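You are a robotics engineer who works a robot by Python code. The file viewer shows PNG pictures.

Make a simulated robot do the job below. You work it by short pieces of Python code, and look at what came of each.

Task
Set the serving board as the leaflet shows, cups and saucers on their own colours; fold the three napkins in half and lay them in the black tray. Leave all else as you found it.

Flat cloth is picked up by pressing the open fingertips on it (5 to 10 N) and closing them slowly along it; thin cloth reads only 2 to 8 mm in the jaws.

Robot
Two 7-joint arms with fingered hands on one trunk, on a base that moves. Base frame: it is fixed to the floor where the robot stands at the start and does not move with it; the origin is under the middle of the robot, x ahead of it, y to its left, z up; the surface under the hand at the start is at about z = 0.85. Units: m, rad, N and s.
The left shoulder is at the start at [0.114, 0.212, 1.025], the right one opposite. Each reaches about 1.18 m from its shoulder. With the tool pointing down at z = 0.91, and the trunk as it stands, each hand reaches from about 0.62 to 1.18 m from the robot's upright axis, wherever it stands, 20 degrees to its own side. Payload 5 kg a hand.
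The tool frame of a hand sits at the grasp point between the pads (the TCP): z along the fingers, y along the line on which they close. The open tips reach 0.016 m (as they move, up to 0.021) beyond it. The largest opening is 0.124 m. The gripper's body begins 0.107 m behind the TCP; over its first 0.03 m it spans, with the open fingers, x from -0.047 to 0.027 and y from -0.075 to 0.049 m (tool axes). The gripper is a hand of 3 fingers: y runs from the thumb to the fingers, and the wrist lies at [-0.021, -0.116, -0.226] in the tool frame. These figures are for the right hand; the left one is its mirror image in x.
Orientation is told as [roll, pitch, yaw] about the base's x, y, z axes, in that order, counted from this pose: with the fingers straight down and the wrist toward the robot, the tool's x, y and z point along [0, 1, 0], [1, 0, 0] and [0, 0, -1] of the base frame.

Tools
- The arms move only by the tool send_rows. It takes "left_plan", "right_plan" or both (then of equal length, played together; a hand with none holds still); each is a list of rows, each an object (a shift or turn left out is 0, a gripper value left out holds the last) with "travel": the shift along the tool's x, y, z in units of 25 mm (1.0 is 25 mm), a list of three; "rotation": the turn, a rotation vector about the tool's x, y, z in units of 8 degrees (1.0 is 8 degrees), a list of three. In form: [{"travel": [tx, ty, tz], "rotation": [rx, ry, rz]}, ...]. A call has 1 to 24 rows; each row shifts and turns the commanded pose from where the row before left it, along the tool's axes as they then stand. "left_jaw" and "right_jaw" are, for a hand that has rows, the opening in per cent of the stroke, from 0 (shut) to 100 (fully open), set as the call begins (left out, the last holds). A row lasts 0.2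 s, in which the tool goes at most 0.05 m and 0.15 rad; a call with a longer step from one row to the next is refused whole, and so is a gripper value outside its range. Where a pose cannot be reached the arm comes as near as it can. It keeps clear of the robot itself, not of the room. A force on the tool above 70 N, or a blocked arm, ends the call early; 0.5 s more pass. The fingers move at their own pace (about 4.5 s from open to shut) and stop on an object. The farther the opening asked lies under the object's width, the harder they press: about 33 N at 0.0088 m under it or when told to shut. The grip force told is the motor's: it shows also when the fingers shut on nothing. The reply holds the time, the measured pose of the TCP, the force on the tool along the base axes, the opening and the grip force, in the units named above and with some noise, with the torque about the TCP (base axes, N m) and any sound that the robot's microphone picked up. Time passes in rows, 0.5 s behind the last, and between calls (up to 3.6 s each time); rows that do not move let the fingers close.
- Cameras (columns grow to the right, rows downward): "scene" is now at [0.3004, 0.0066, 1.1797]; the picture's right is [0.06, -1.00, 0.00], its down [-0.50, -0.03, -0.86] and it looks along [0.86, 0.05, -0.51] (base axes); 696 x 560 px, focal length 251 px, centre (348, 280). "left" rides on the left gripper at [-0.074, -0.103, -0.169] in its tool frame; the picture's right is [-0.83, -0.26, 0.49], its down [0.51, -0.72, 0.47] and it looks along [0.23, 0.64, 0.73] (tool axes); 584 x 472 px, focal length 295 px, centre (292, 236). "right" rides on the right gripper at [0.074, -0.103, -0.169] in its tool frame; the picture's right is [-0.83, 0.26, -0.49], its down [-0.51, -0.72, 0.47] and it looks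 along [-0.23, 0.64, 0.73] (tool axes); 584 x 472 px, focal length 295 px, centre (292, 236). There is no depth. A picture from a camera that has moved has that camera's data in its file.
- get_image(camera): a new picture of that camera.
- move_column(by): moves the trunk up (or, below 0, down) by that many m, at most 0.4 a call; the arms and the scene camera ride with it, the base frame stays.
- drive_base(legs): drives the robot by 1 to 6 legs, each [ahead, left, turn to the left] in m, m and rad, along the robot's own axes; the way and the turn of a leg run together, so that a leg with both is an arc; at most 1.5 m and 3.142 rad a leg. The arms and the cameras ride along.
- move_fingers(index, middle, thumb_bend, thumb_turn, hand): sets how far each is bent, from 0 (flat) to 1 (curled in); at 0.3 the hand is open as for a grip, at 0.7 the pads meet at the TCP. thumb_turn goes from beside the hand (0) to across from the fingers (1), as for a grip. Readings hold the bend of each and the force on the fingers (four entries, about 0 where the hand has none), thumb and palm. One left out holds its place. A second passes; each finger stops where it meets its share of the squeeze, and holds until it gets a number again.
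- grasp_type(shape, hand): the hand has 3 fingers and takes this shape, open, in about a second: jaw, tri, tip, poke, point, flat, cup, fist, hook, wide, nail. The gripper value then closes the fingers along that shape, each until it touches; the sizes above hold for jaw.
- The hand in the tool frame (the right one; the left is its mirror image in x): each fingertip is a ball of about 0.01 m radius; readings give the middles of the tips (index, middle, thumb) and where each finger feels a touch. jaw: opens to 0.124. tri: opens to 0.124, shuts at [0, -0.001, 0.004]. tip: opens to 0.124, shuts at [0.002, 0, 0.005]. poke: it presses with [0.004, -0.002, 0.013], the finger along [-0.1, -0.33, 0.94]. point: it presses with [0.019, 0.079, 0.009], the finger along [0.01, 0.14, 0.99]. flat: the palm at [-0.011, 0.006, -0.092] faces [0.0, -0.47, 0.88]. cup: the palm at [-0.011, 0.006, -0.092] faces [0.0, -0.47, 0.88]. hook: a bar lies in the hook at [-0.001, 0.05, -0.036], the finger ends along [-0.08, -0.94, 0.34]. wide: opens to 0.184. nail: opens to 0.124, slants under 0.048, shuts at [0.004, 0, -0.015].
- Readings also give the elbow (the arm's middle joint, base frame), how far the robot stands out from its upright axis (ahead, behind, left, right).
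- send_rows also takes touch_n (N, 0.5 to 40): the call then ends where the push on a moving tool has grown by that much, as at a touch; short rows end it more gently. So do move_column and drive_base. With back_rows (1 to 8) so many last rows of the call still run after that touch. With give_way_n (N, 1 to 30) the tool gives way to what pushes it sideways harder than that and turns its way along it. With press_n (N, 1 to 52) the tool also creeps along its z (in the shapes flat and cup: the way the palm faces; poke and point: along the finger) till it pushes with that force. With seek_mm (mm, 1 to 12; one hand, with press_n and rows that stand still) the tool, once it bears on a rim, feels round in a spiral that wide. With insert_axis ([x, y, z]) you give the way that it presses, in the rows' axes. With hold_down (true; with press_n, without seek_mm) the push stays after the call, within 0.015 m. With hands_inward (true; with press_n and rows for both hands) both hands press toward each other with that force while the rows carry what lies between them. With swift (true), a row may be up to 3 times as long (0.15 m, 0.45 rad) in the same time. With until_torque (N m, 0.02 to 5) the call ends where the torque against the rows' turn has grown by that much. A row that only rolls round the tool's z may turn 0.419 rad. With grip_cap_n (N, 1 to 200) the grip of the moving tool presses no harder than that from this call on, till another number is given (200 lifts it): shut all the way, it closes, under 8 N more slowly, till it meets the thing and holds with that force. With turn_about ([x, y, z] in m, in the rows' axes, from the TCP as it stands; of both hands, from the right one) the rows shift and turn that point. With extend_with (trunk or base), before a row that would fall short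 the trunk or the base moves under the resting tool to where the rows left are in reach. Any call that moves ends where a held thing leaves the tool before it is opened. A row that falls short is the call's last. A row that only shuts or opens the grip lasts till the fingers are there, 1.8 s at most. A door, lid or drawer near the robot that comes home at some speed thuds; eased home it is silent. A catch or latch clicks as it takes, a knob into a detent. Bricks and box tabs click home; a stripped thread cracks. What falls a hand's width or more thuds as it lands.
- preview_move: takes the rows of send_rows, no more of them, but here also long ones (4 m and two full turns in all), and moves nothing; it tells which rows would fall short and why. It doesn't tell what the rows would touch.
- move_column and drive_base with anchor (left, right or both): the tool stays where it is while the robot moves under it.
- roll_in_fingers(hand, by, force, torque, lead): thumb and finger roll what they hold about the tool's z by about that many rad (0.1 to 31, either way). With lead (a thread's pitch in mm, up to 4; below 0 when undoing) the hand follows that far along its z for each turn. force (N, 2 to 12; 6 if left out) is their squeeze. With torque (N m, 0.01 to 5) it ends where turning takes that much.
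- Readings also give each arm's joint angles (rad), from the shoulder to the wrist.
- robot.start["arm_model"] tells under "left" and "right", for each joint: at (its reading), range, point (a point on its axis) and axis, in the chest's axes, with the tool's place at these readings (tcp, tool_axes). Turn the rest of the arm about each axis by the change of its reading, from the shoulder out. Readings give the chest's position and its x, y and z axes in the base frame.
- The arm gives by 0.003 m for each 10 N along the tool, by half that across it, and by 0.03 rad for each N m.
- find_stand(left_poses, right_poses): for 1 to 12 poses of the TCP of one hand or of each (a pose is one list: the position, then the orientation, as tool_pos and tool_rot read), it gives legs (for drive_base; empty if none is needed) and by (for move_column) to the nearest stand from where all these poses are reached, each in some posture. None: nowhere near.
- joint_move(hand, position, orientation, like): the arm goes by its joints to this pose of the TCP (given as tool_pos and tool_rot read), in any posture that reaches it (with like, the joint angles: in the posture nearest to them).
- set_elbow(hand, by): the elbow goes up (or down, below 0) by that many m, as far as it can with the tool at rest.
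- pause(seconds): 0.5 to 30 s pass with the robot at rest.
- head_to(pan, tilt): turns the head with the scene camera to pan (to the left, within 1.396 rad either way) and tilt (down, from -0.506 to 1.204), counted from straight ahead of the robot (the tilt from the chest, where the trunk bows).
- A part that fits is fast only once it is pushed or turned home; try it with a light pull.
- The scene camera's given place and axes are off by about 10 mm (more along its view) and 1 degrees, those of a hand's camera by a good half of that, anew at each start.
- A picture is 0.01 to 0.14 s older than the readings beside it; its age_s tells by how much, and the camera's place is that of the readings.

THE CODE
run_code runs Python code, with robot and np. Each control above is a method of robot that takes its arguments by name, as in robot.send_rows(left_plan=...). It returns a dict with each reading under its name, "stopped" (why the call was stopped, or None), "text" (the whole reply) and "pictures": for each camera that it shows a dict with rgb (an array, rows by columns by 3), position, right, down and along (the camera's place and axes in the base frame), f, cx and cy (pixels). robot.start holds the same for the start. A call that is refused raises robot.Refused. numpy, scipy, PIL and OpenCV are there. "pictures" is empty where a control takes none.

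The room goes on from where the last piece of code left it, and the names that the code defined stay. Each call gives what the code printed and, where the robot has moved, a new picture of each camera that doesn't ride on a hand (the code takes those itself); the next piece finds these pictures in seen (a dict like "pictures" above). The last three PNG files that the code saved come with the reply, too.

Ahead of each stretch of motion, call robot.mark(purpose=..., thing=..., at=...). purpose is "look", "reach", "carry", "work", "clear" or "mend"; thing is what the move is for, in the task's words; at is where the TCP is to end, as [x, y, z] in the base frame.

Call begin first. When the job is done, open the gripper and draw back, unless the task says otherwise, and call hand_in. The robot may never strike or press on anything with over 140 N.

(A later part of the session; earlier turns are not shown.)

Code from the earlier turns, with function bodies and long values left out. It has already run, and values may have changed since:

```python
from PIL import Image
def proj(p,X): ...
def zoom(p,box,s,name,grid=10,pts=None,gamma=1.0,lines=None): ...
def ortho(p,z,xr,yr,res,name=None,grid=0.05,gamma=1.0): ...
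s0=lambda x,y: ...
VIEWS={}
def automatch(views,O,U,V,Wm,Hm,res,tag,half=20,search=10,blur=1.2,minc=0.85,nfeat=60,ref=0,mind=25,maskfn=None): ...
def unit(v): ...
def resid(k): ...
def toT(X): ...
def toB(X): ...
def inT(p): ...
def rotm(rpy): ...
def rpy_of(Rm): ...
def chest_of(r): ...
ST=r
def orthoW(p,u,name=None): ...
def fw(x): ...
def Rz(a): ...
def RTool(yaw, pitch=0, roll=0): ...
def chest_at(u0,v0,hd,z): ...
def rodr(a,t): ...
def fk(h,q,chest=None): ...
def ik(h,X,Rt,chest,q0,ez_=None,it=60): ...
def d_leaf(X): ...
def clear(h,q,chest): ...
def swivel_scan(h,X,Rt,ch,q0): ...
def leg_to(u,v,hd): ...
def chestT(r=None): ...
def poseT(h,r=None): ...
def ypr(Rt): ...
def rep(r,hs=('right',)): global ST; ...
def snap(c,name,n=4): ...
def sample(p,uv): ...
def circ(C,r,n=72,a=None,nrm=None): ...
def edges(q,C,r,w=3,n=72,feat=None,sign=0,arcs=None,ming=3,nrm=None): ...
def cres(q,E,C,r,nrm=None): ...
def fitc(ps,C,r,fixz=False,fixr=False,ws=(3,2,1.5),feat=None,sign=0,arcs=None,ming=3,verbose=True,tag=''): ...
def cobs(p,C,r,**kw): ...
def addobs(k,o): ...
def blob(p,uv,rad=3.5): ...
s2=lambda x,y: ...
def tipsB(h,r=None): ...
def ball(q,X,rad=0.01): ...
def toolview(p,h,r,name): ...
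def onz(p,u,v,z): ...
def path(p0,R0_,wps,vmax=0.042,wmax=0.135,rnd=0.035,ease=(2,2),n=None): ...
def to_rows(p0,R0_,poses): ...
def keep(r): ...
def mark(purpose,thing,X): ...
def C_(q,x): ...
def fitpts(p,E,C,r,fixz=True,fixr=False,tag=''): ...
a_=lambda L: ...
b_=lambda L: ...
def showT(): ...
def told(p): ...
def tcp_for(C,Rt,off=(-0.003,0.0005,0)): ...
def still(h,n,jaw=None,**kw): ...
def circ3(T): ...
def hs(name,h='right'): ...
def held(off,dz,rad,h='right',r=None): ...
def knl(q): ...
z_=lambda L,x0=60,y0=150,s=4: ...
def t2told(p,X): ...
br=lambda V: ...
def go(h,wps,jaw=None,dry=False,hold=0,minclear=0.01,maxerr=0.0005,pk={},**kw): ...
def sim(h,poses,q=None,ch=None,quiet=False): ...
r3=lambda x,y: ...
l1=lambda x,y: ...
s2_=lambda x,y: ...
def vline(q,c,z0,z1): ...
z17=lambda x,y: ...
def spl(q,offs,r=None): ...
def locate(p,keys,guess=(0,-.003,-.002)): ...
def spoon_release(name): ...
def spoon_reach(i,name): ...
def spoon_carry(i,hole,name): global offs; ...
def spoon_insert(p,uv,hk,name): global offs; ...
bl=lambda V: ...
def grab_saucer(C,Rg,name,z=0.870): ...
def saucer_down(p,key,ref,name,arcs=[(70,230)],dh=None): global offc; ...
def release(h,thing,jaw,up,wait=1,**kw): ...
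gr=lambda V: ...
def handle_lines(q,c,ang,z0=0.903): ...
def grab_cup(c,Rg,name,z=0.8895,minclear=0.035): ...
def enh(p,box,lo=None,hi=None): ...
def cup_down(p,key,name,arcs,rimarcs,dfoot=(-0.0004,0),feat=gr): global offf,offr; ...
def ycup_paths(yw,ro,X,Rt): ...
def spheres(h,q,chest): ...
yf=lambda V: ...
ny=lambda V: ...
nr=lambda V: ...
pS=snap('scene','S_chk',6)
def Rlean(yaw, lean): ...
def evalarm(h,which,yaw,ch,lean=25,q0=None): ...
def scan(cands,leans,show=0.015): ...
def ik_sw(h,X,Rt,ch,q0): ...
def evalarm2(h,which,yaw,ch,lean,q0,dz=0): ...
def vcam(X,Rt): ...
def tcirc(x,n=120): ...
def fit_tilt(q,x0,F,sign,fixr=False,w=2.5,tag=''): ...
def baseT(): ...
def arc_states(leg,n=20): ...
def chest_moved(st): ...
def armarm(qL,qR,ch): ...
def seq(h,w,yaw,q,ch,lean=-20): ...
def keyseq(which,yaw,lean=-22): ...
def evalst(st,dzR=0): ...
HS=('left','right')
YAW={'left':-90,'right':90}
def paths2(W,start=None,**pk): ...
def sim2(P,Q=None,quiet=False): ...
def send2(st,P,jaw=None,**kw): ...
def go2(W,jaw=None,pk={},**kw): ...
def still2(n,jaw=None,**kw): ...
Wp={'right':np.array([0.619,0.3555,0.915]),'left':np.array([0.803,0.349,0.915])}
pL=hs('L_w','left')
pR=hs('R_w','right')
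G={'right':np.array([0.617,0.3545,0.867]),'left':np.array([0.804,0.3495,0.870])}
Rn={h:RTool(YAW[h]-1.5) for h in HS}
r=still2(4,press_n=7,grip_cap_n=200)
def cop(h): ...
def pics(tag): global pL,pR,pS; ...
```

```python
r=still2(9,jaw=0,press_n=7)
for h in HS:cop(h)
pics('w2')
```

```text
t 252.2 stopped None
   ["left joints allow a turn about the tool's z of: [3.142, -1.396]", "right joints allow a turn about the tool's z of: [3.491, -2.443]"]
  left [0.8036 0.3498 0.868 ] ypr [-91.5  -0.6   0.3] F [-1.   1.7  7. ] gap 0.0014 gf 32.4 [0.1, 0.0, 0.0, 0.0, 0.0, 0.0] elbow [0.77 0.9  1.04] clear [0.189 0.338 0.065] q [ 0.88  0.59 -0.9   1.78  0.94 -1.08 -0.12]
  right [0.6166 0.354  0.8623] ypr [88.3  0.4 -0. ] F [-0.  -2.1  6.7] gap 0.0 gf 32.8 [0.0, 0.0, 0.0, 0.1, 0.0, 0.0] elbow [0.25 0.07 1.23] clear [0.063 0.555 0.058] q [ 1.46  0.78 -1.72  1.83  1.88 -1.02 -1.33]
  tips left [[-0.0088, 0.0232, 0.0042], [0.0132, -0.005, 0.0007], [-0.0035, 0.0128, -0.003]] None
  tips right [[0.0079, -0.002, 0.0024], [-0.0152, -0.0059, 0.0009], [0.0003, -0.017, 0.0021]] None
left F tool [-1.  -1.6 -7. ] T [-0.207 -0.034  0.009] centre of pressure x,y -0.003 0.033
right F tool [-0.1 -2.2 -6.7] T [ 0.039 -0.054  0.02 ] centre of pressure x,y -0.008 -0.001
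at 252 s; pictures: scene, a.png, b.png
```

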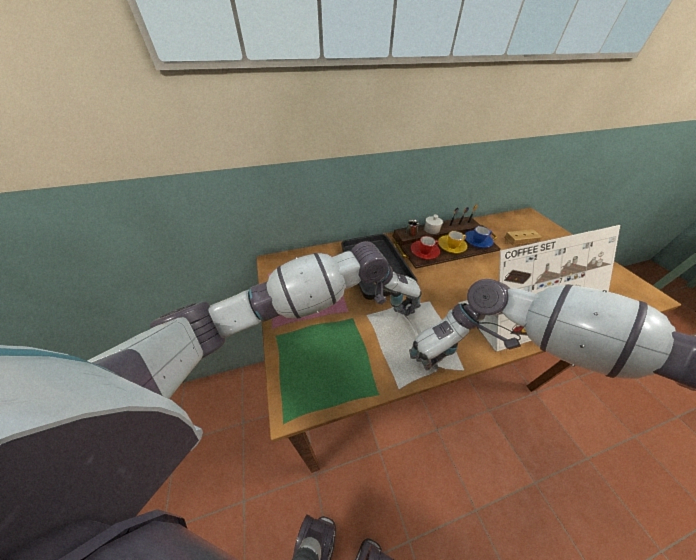

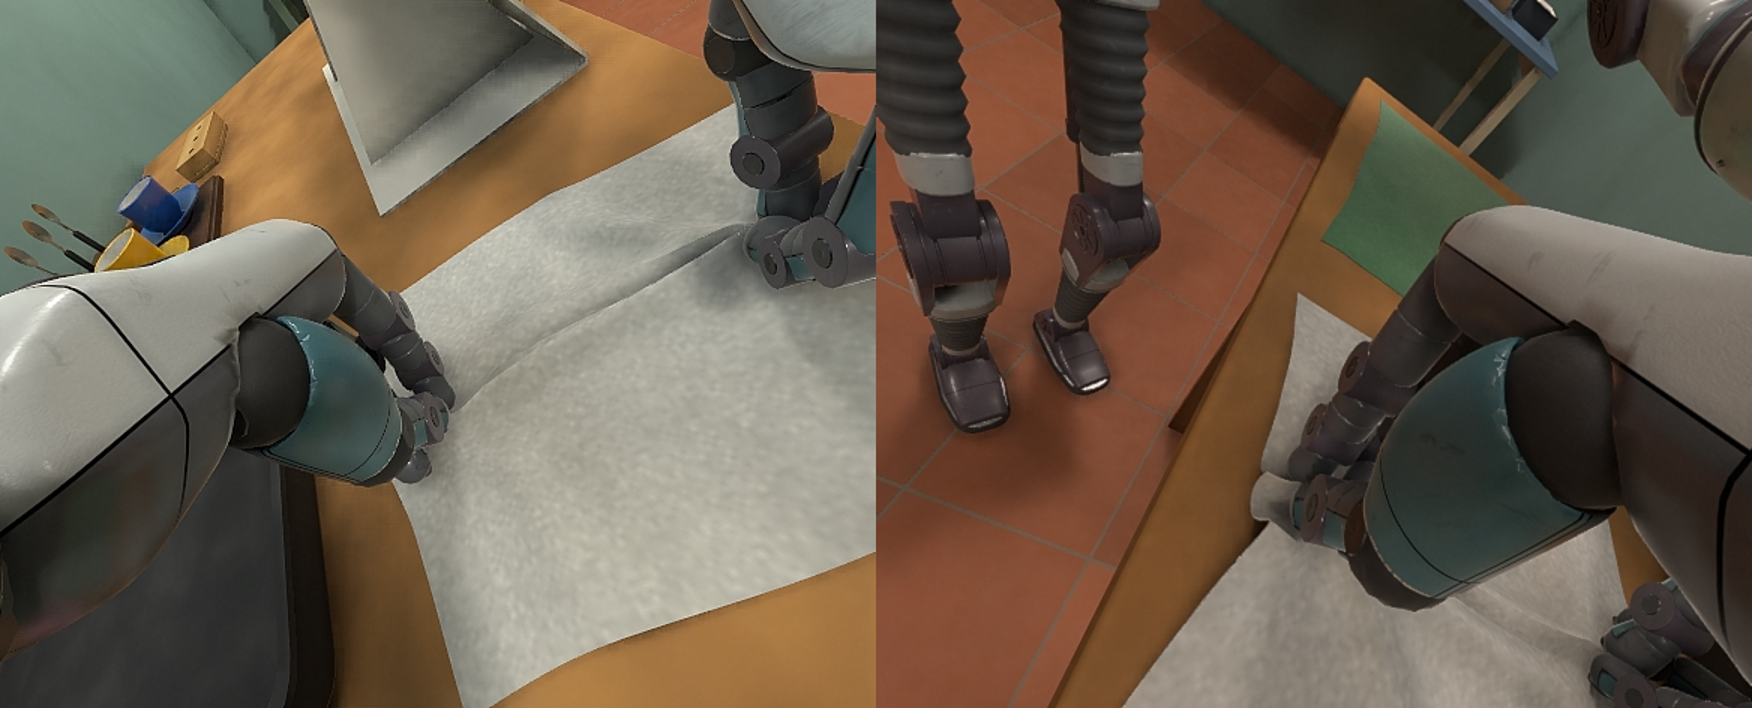

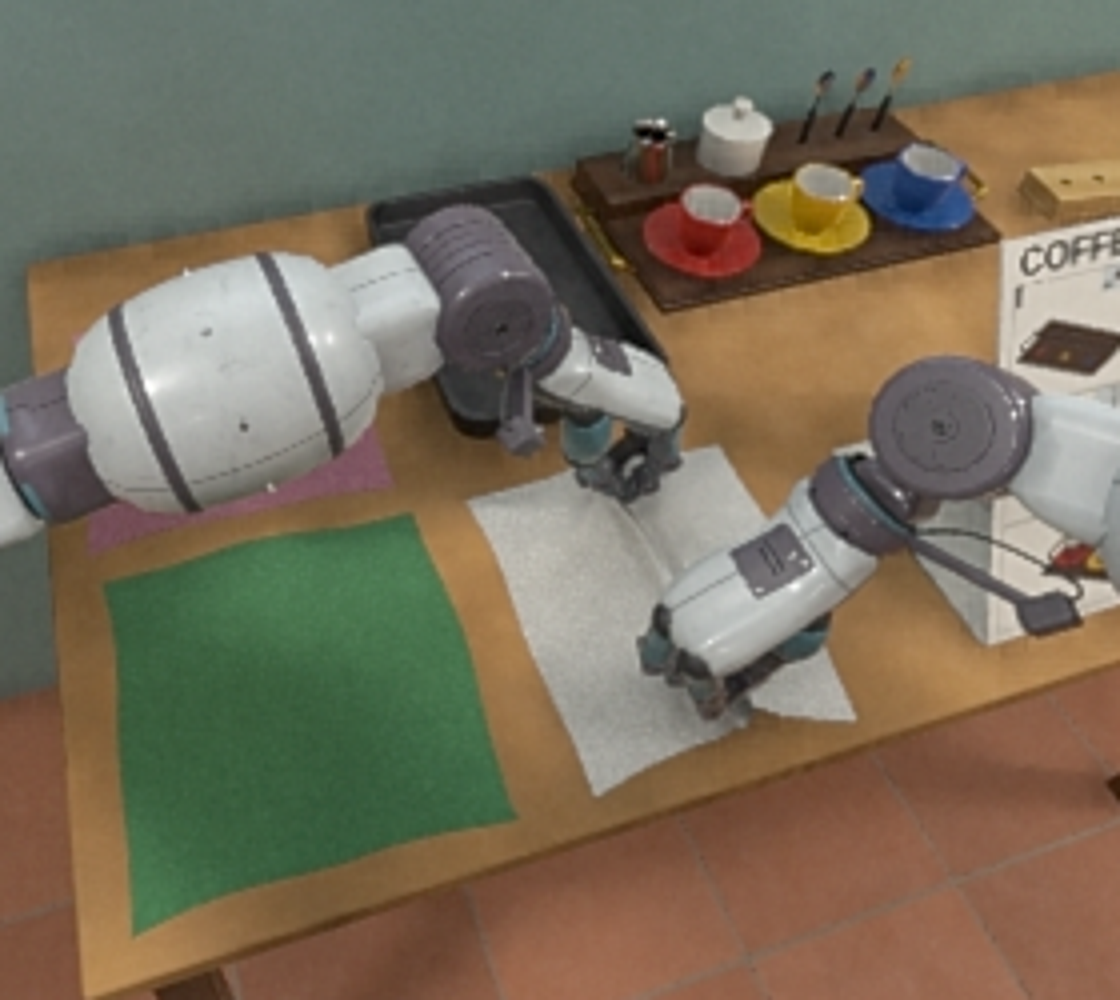

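```python
ortho(inT(pS),0.85,(0.55,0.9),(0.18,0.52),0.0005,'a.png',grid=0.05);ortho(told(pL),0.85,(0.55,0.9),(0.18,0.52),0.0005,'b.png',grid=0.05)
Image.fromarray(np.concatenate([np.array(Image.open('a.png')),np.array(Image.open('b.png'))],1)).save('a.png')
zoom(pL,(220,200,380,360),6,'b.png',grid=0,gamma=0.7);zoom(pR,(220,230,380,390),6,'c.png',grid=0,gamma=0.7)
print(ST['left_bend'],ST['right_bend'])
```

```text
[0.62, 0.74, 0.72, 1.0] [0.72, 0.74, 0.63, 1.0]
at 252 s; pictures: a.png, b.png, c.png
```

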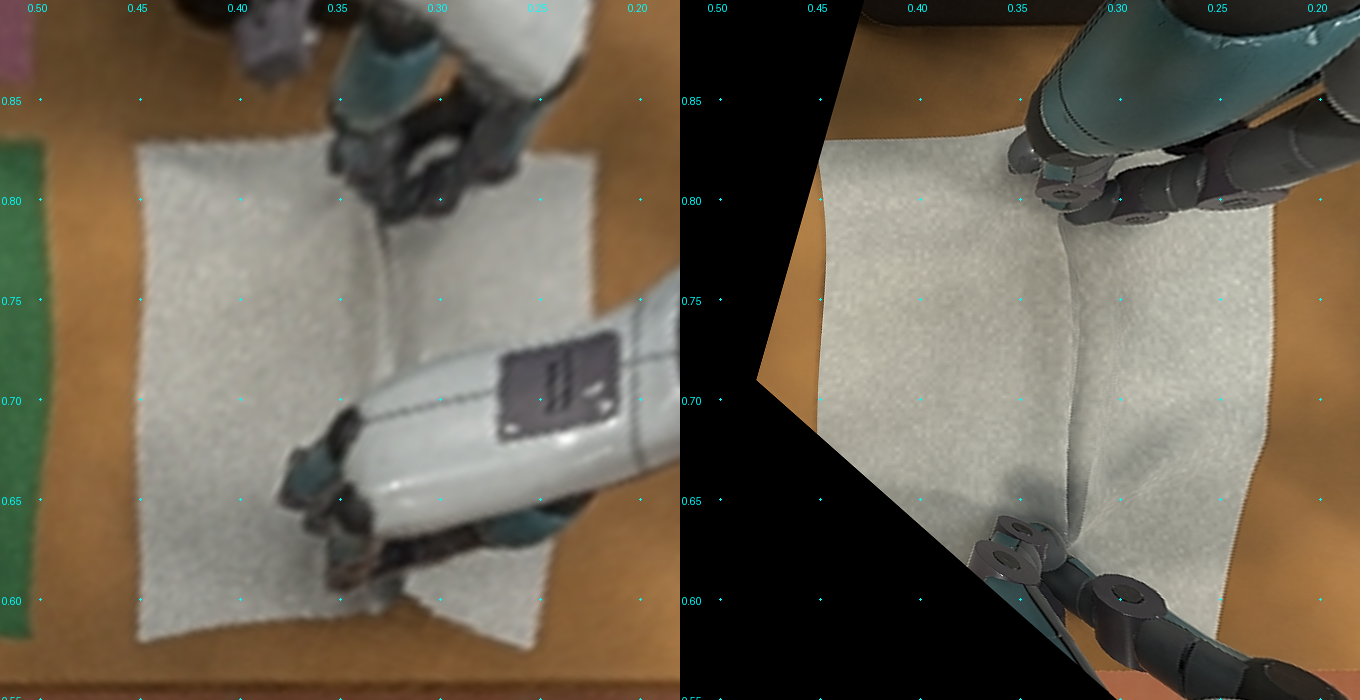

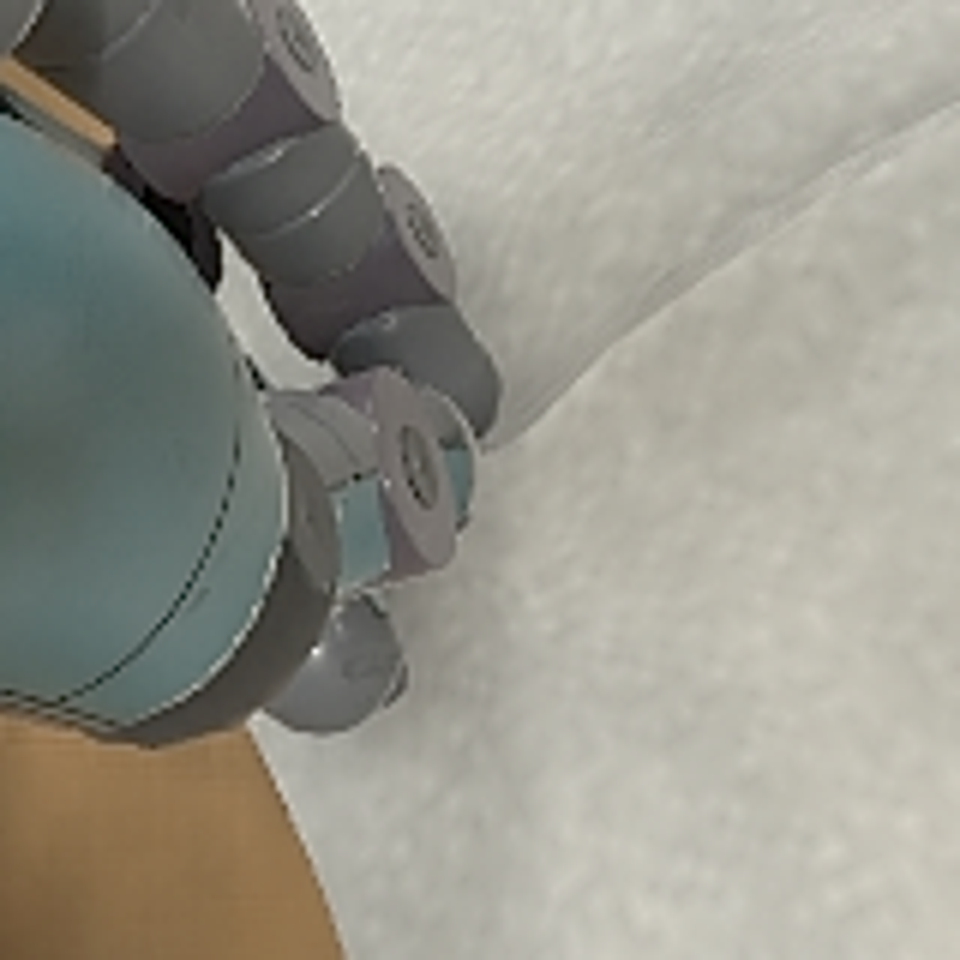

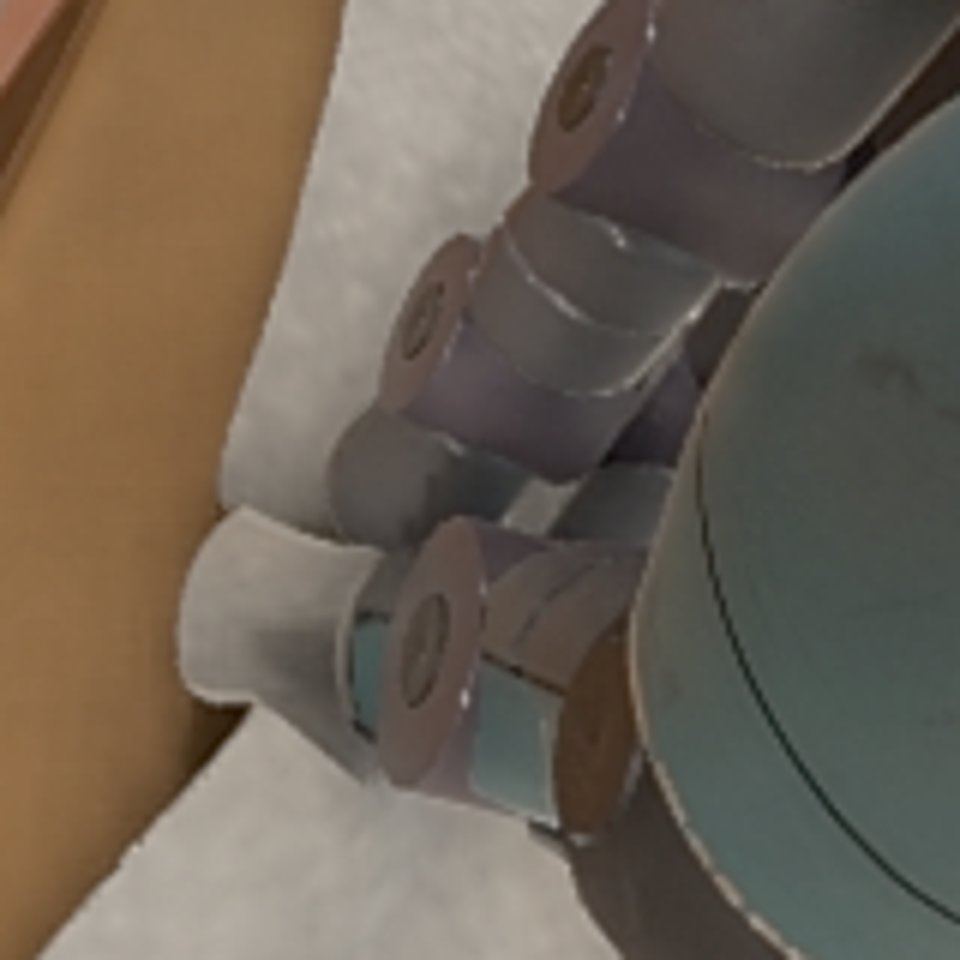

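```python
st={h:poseT(h) for h in HS}
mark('work','white napkin',st['right'][0]+[0,0,0.04])
r=go2({h:[(st[h][0]+[0,0,0.04],st[h][1])] for h in HS},pk=dict(vmax=0.013,ease=(2,0)))
for h in HS:print(ST[h+'_fingertips'],ST.get(h+'_touch'))
pics('w3')
```

```text
sim2 rows 5 L [0.178 0.338 0.067] R [0.065 0.553 0.062] arm-arm 0.104 err 0.0000 margin 0.64 q4 [1.82, 1.88] elbows z [1.05, 1.25]
t 253.3 stopped stopped in row 4 (left hand): the held thing left the tool; the commanded pose is now the measured one
   ["left joints allow a turn about the tool's z of: [3.142, -1.396]", "right joints allow a turn about the tool's z of: [2.793, -2.443]", 'stopped in row 4 (left hand): the held thing left the tool; the commanded pose is now the measured one']
  left [0.8042 0.35   0.8933] ypr [-91.5  -0.3   0.3] F [0.4 0.  0.3] gap 0.0015 gf 33.0 [0.0, 0.0, 0.0, 0.1, 0.0, 0.1] elbow [0.77 0.9  1.05] clear [0.183 0.337 0.09 ] q [ 0.9   0.6  -0.89  1.8   0.95 -1.13 -0.09]
  right [0.6169 0.3533 0.8869] ypr [88.2  0.3  0. ] F [-0.4 -0.9 -0.1] gap 0.0 gf 32.4 [0.0, 0.1, 0.1, 0.0, 0.1, 0.0] elbow [0.25 0.07 1.24] clear [0.071 0.554 0.084] q [ 1.48  0.79 -1.7   1.86  1.89 -1.05 -1.3 ]
[[-0.0088, 0.0232, 0.0042], [0.0138, -0.0046, 0.0006], [-0.0035, 0.0128, -0.003]] None
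[[0.0079, -0.002, 0.0024], [-0.0152, -0.0059, 0.0009], [0.0003, -0.017, 0.0021]] None
at 254 s; pictures: scene, a.png, b.png
```

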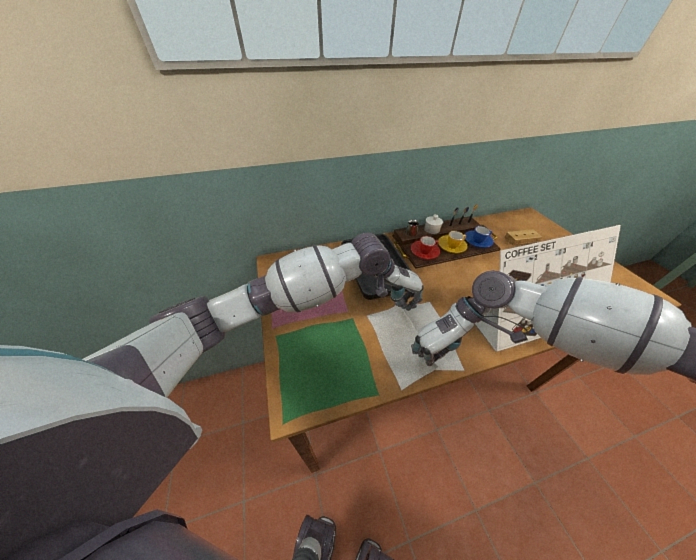

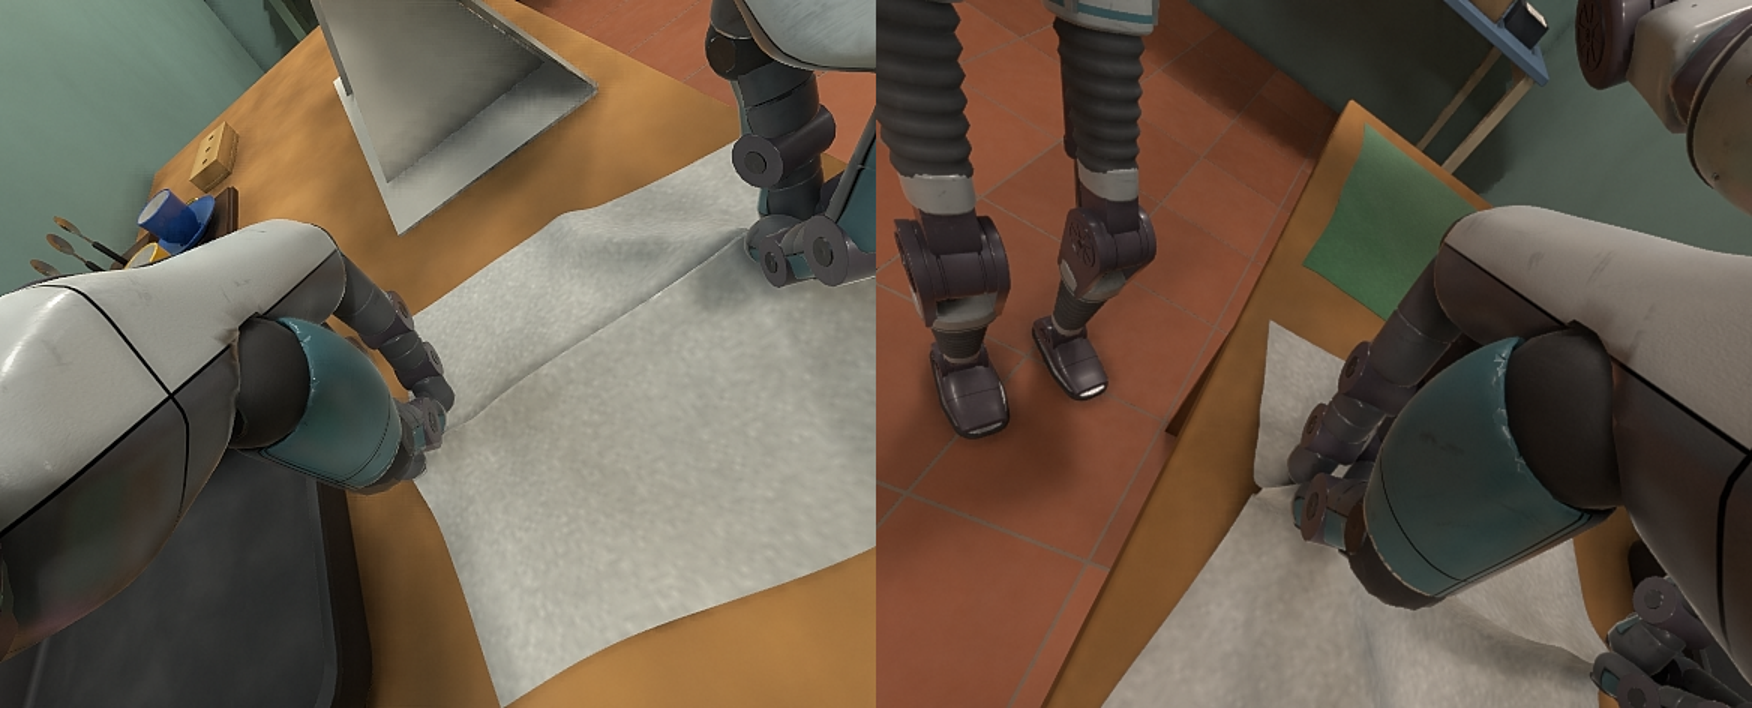

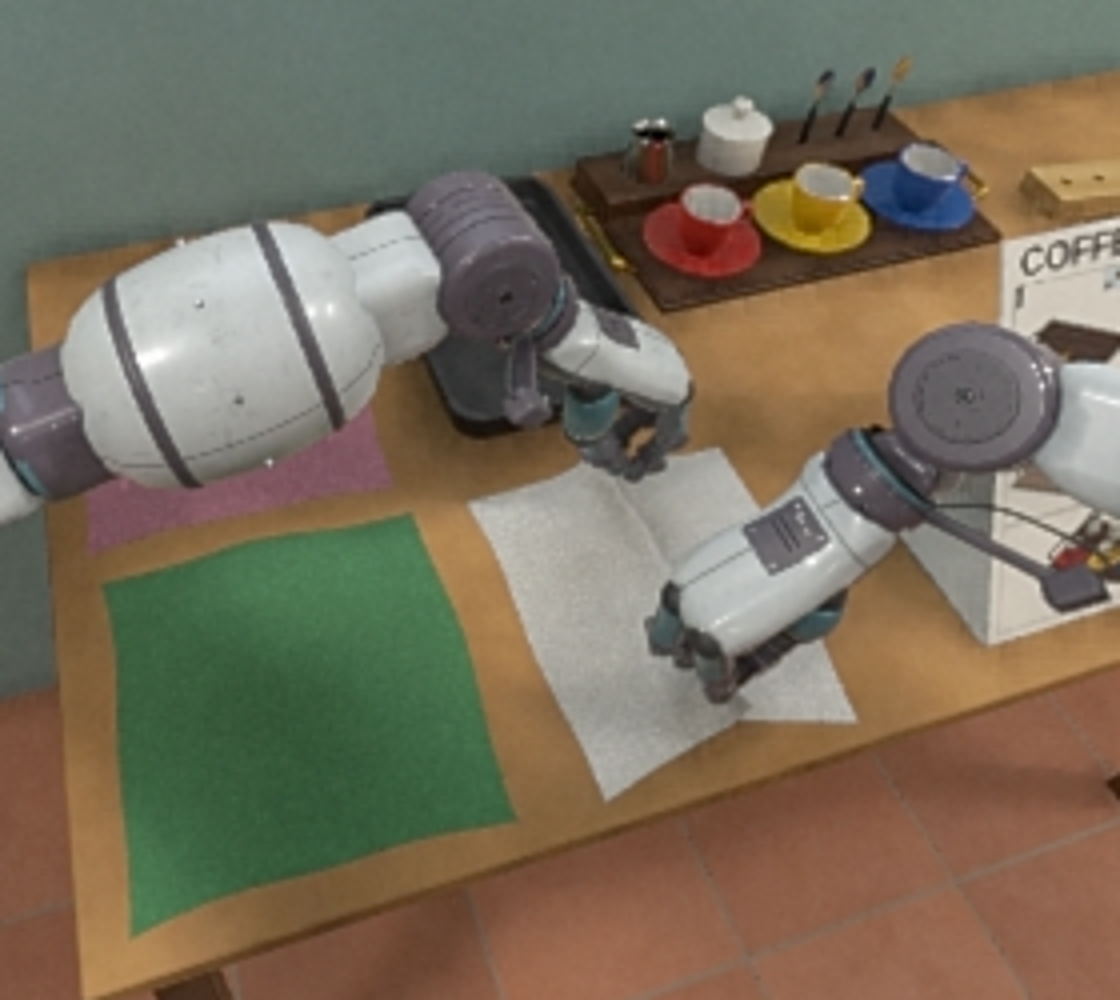

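```python
qL=told(pL);qR=told(pR);qS=inT(pS);qL2=told(VIEWS['L_w2'])
print('ridge near left tips, before',onz(qL2,465/1.5,400/1.5,0.858),'would now be at',proj(qL,onz(qL2,465/1.5,400/1.5,0.858))*1.5)
zoom(enh(pL,(300,100,584,470)),(230,120,584,380),4,'a.png',grid=20,gamma=1.3);zoom(pR,(220,200,584,472),4,'b.png',grid=20,gamma=0.8)
zoom(pS,(350,270,480,400),9,'c.png',grid=10,gamma=1.2)
```

```text
ridge near left tips, before [0.7813 0.3336 0.858 ] would now be at [487.7173 417.201 ]
at 254 s; pictures: a.png, b.png, c.png
```

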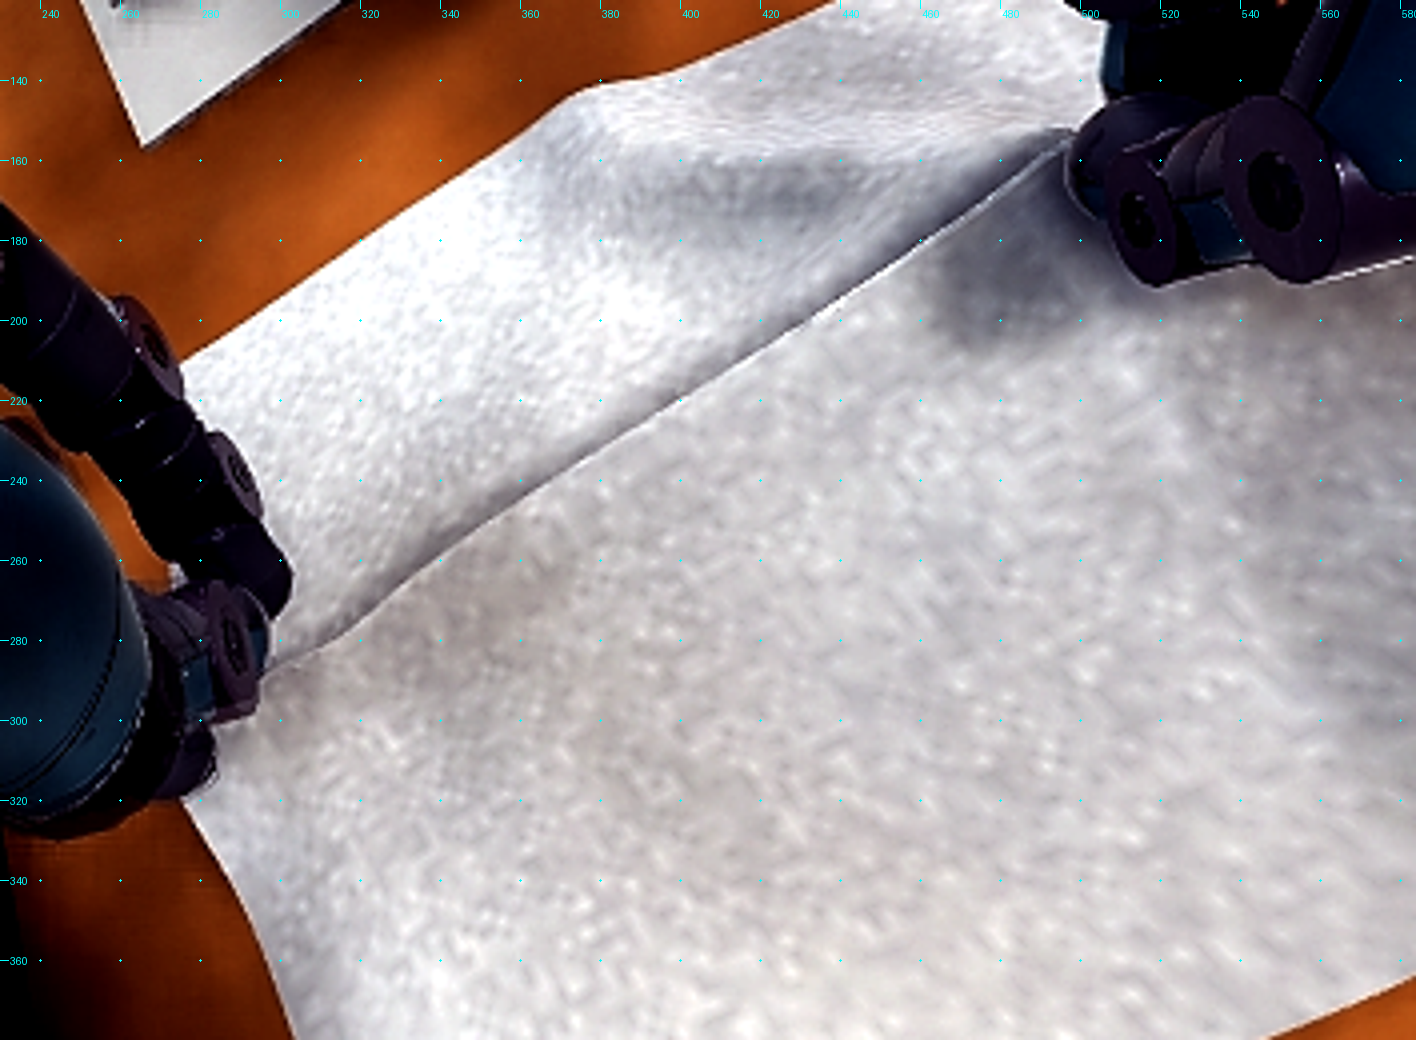

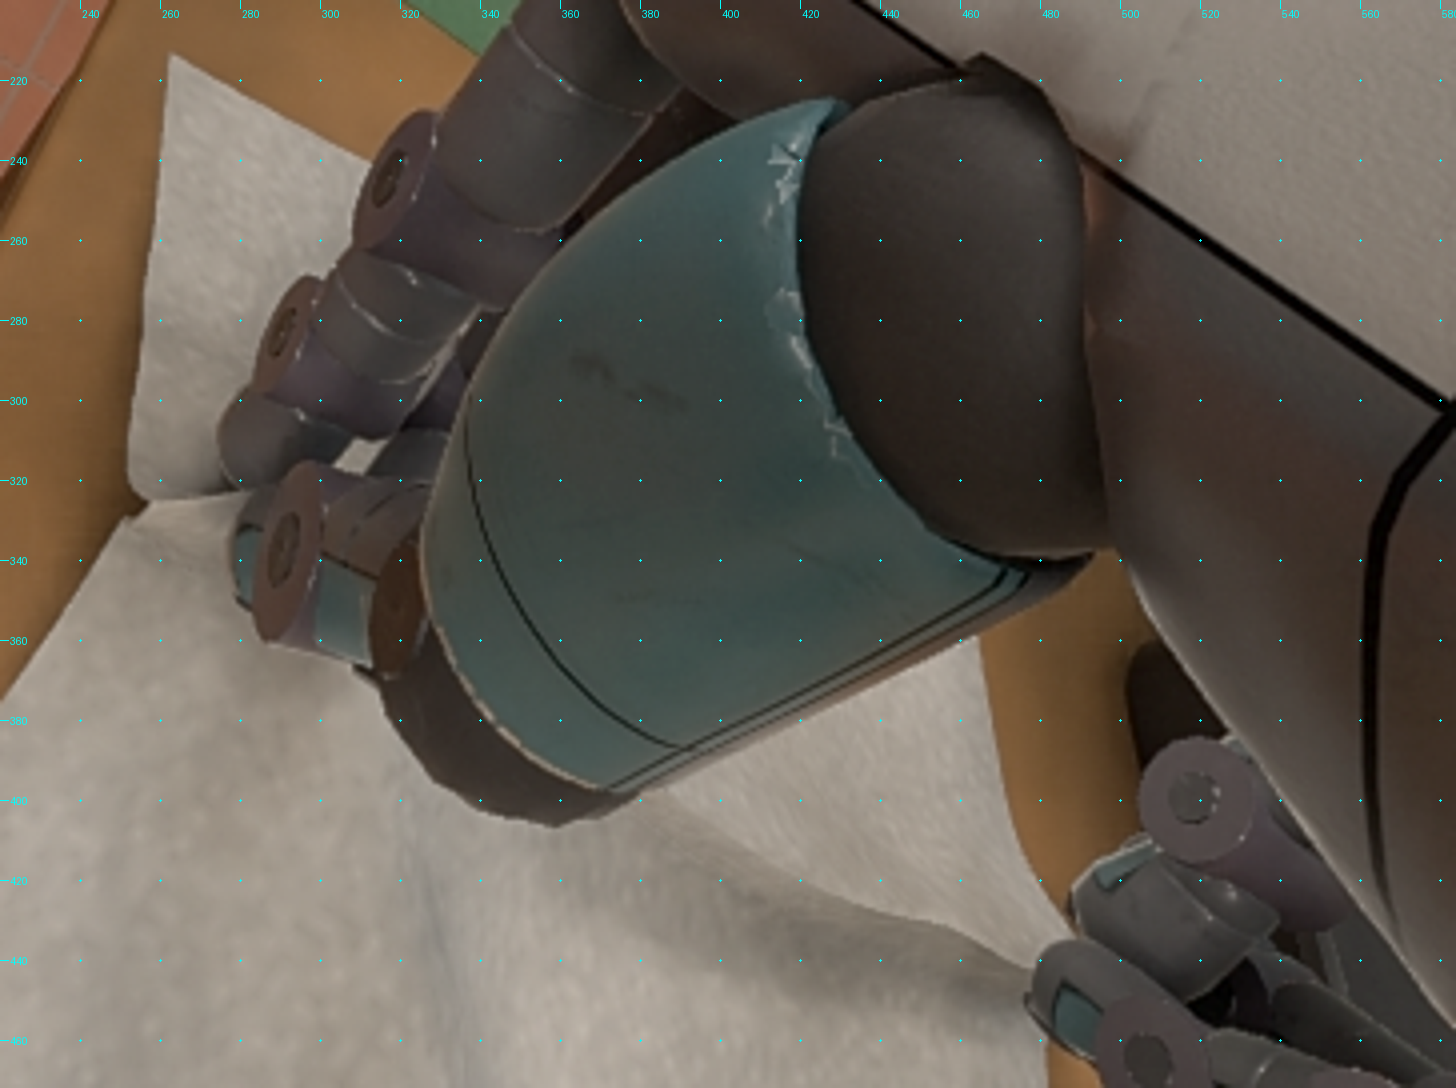

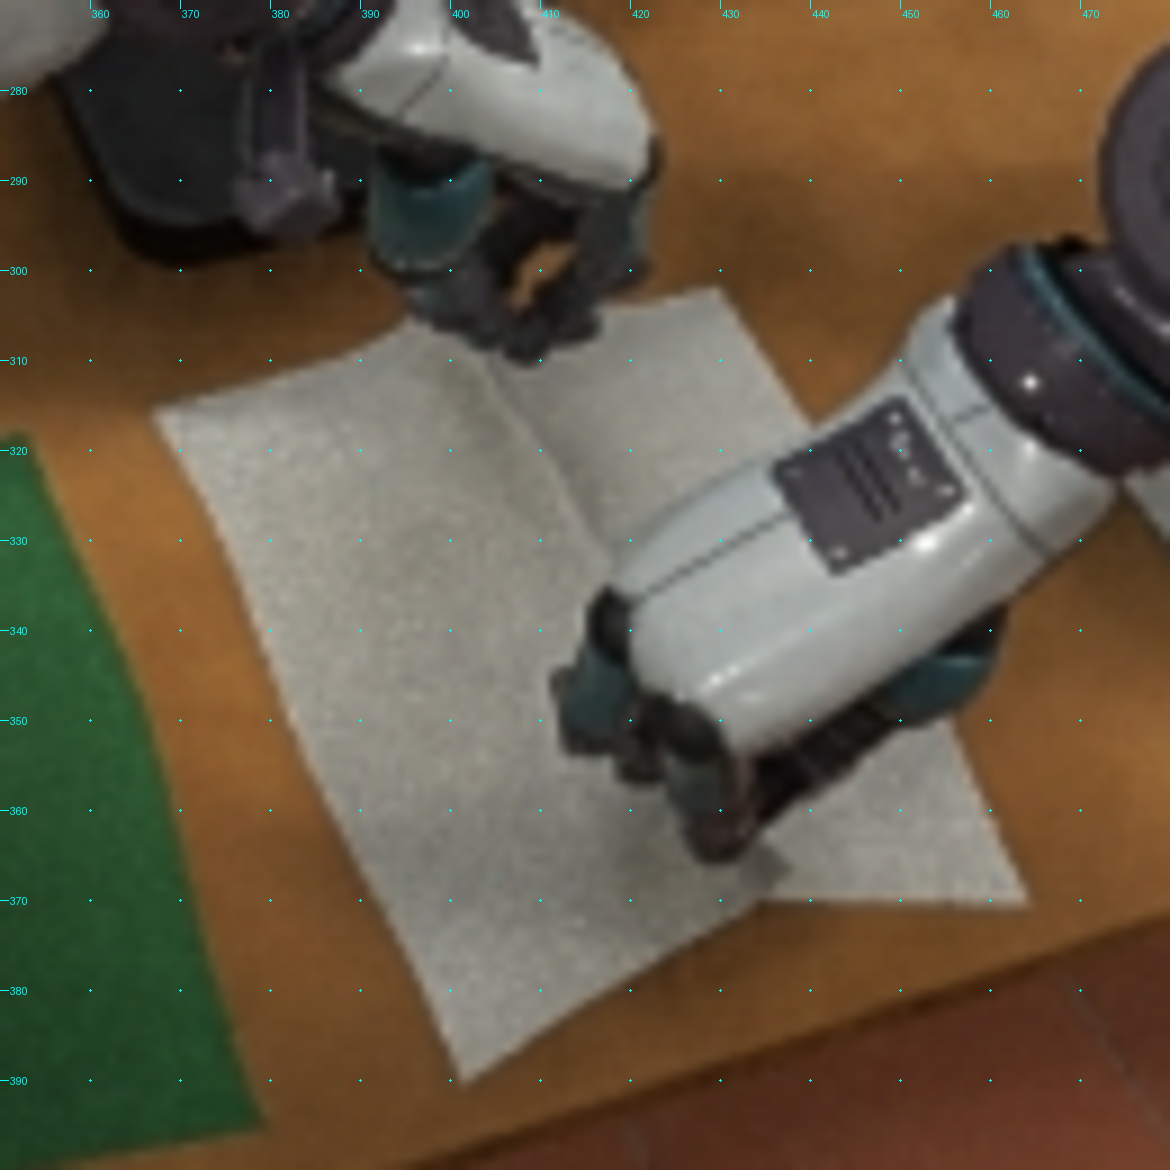

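```python
X,Rt=poseT('left');Gl=np.array([0.804,0.336,0.871]);Rl=RTool(-91.5,-1.3,0)
mark('mend','white napkin',Gl)
P=path(X,Rt,[(np.r_[Gl[:2],X[2]-0.003],Rl)],n=6,ease=(1,1));P+=path(*P[-1],[(Gl,Rl)],n=3,ease=(1,1))
sim('left',P)
r=robot.send_rows(left_plan=to_rows(X,Rt,P),left_jaw=34.0);rep(r,('left',));print(r['left_fingertips'])
r=still('left',3,press_n=5);cop('left');print(ST.get('left_touch'))
pics('w4')
```

```text
sim rows 9 clear leaflet/wall/table [0.173 0.337 0.066] at [5 5 8] err 0.0000 margin 0.71 q [ 0.89  0.57 -0.9   1.75  0.94 -1.08 -0.12] elbow [0.77 0.89 1.04]
t 256.1 stopped None
   ["left joints allow a turn about the tool's z of: [3.142, -1.745]"]
  left [0.8036 0.3362 0.8711] ypr [-91.6  -1.3   0. ] F [0.1 0.4 0.4] gap 0.0419 gf 0.1 [0.1, 0.0, 0.0, 0.0, 0.1, 0.0] elbow [0.77 0.89 1.04] clear [0.179 0.337 0.066] q [ 0.89  0.57 -0.9   1.76  0.94 -1.08 -0.12]
[[-0.0076, 0.0306, 0.0045], [0.0166, 0.0315, 0.0052], [-0.0006, -0.032, 0.0035]]
t 256.9 stopped None
   ["left joints allow a turn about the tool's z of: [3.142, -1.745]"]
  left [0.8039 0.3362 0.8693] ypr [-91.6  -1.1   0. ] F [0.6 0.4 5.9] gap 0.042 gf 0.1 [0.0, 0.1, 0.0, 0.0, 3.6, 0.0] elbow [0.77 0.89 1.04] clear [0.179 0.337 0.064] q [ 0.89  0.57 -0.9   1.75  0.94 -1.08 -0.12]
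  tips [[-0.0076, 0.0306, 0.0045], [0.0166, 0.0315, 0.0052], [-0.0006, -0.032, 0.0035]]
left F tool [ 0.6 -0.3 -5.9] T [ 0.19  -0.051  0.029] centre of pressure x,y -0.01 -0.031
[None, None, [-0.005, -0.0368, 0.0157]]
at 257 s; pictures: scene, a.png, b.png
```

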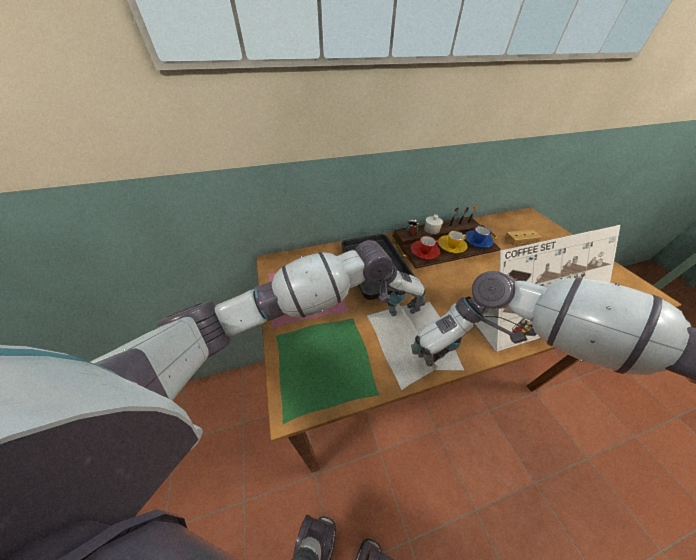

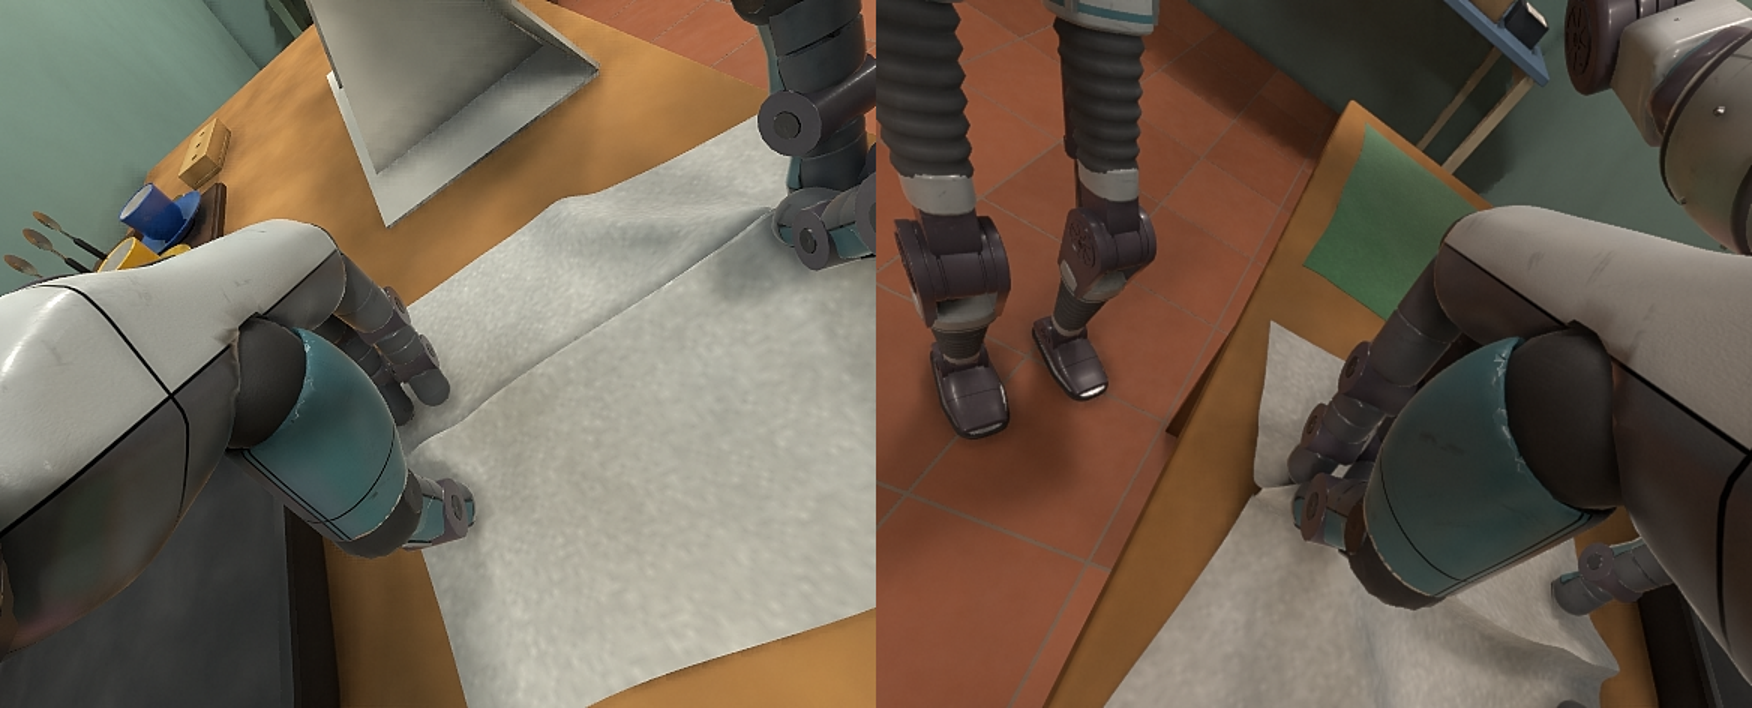

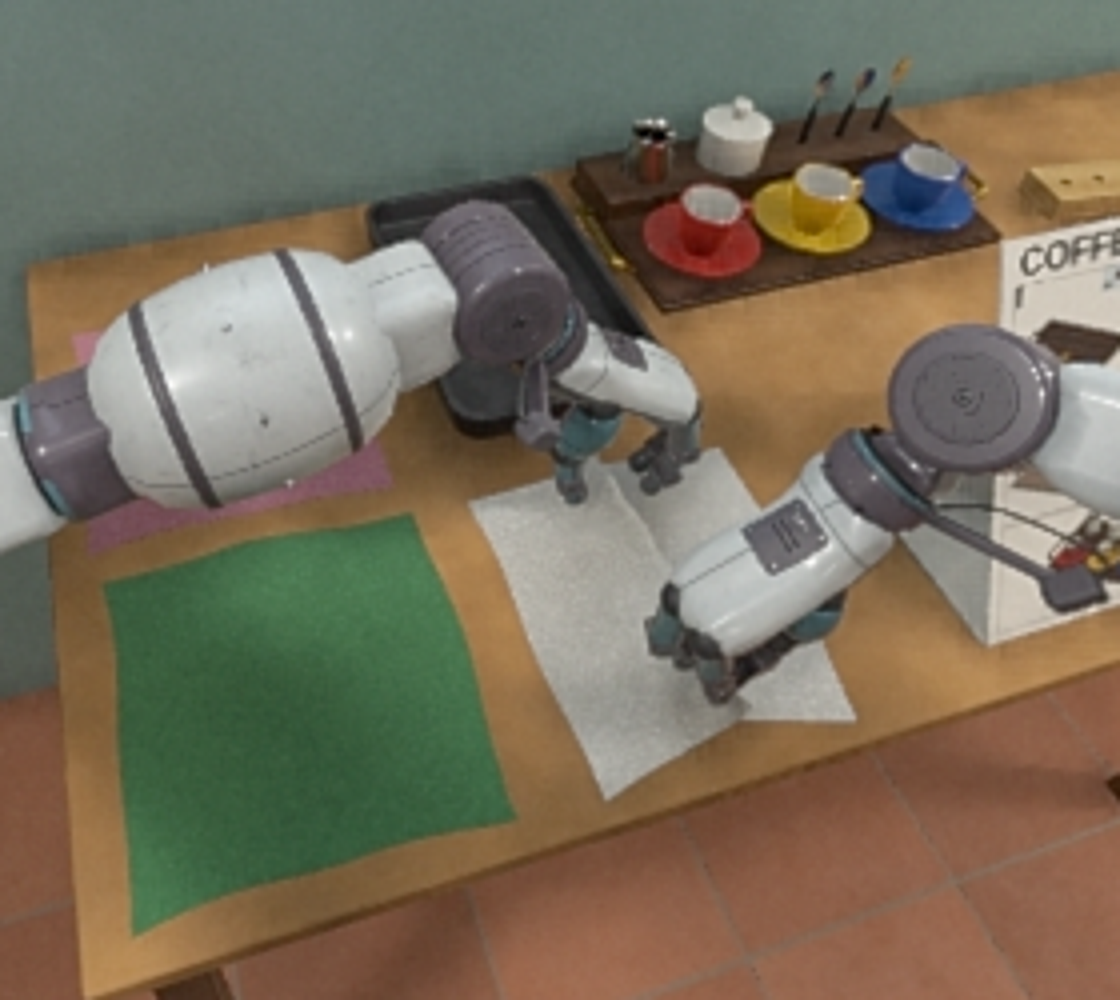

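```python
X,Rt=poseT('left');mark('mend','white napkin',X)
rows=to_rows(X,RTool(-91.5,-1.3,0),[(X,RTool(-91.5,-0.7,0))])+[{}]*4
r=robot.send_rows(left_plan=rows,left_jaw=14.0,press_n=7);rep(r,('left',));print(r['left_fingertips'],r['left_bend'],r.get('left_touch'));cop('left')
pics('w5');zoom(enh(pL,(300,100,584,470)),(220,200,380,380),6,'c.png',grid=0,gamma=0.8)
```

```text
t 258.5 stopped None
   ["left joints allow a turn about the tool's z of: [3.142, -1.745]"]
  left [0.8034 0.335  0.867 ] ypr [-91.6  -0.9   0. ] F [-1.1  0.5  5.7] gap 0.0125 gf 7.3 [2.0, 0.1, 0.0, 0.0, 0.0, 0.0] elbow [0.77 0.89 1.04] clear [0.179 0.337 0.062] q [ 0.89  0.56 -0.9   1.74  0.93 -1.08 -0.12]
[[-0.0092, 0.0125, 0.0031], [0.0152, 0.0128, 0.0032], [-0.0008, -0.0056, 0.0004]] [0.7, 0.7, 0.68, 1.0] [[-0.014, 0.0121, 0.0155], None, None]
left F tool [-1.1 -0.4 -5.7] T [-0.092 -0.056  0.019] centre of pressure x,y -0.007 0.017
at 259 s; pictures: scene, a.png, b.png, c.png
```

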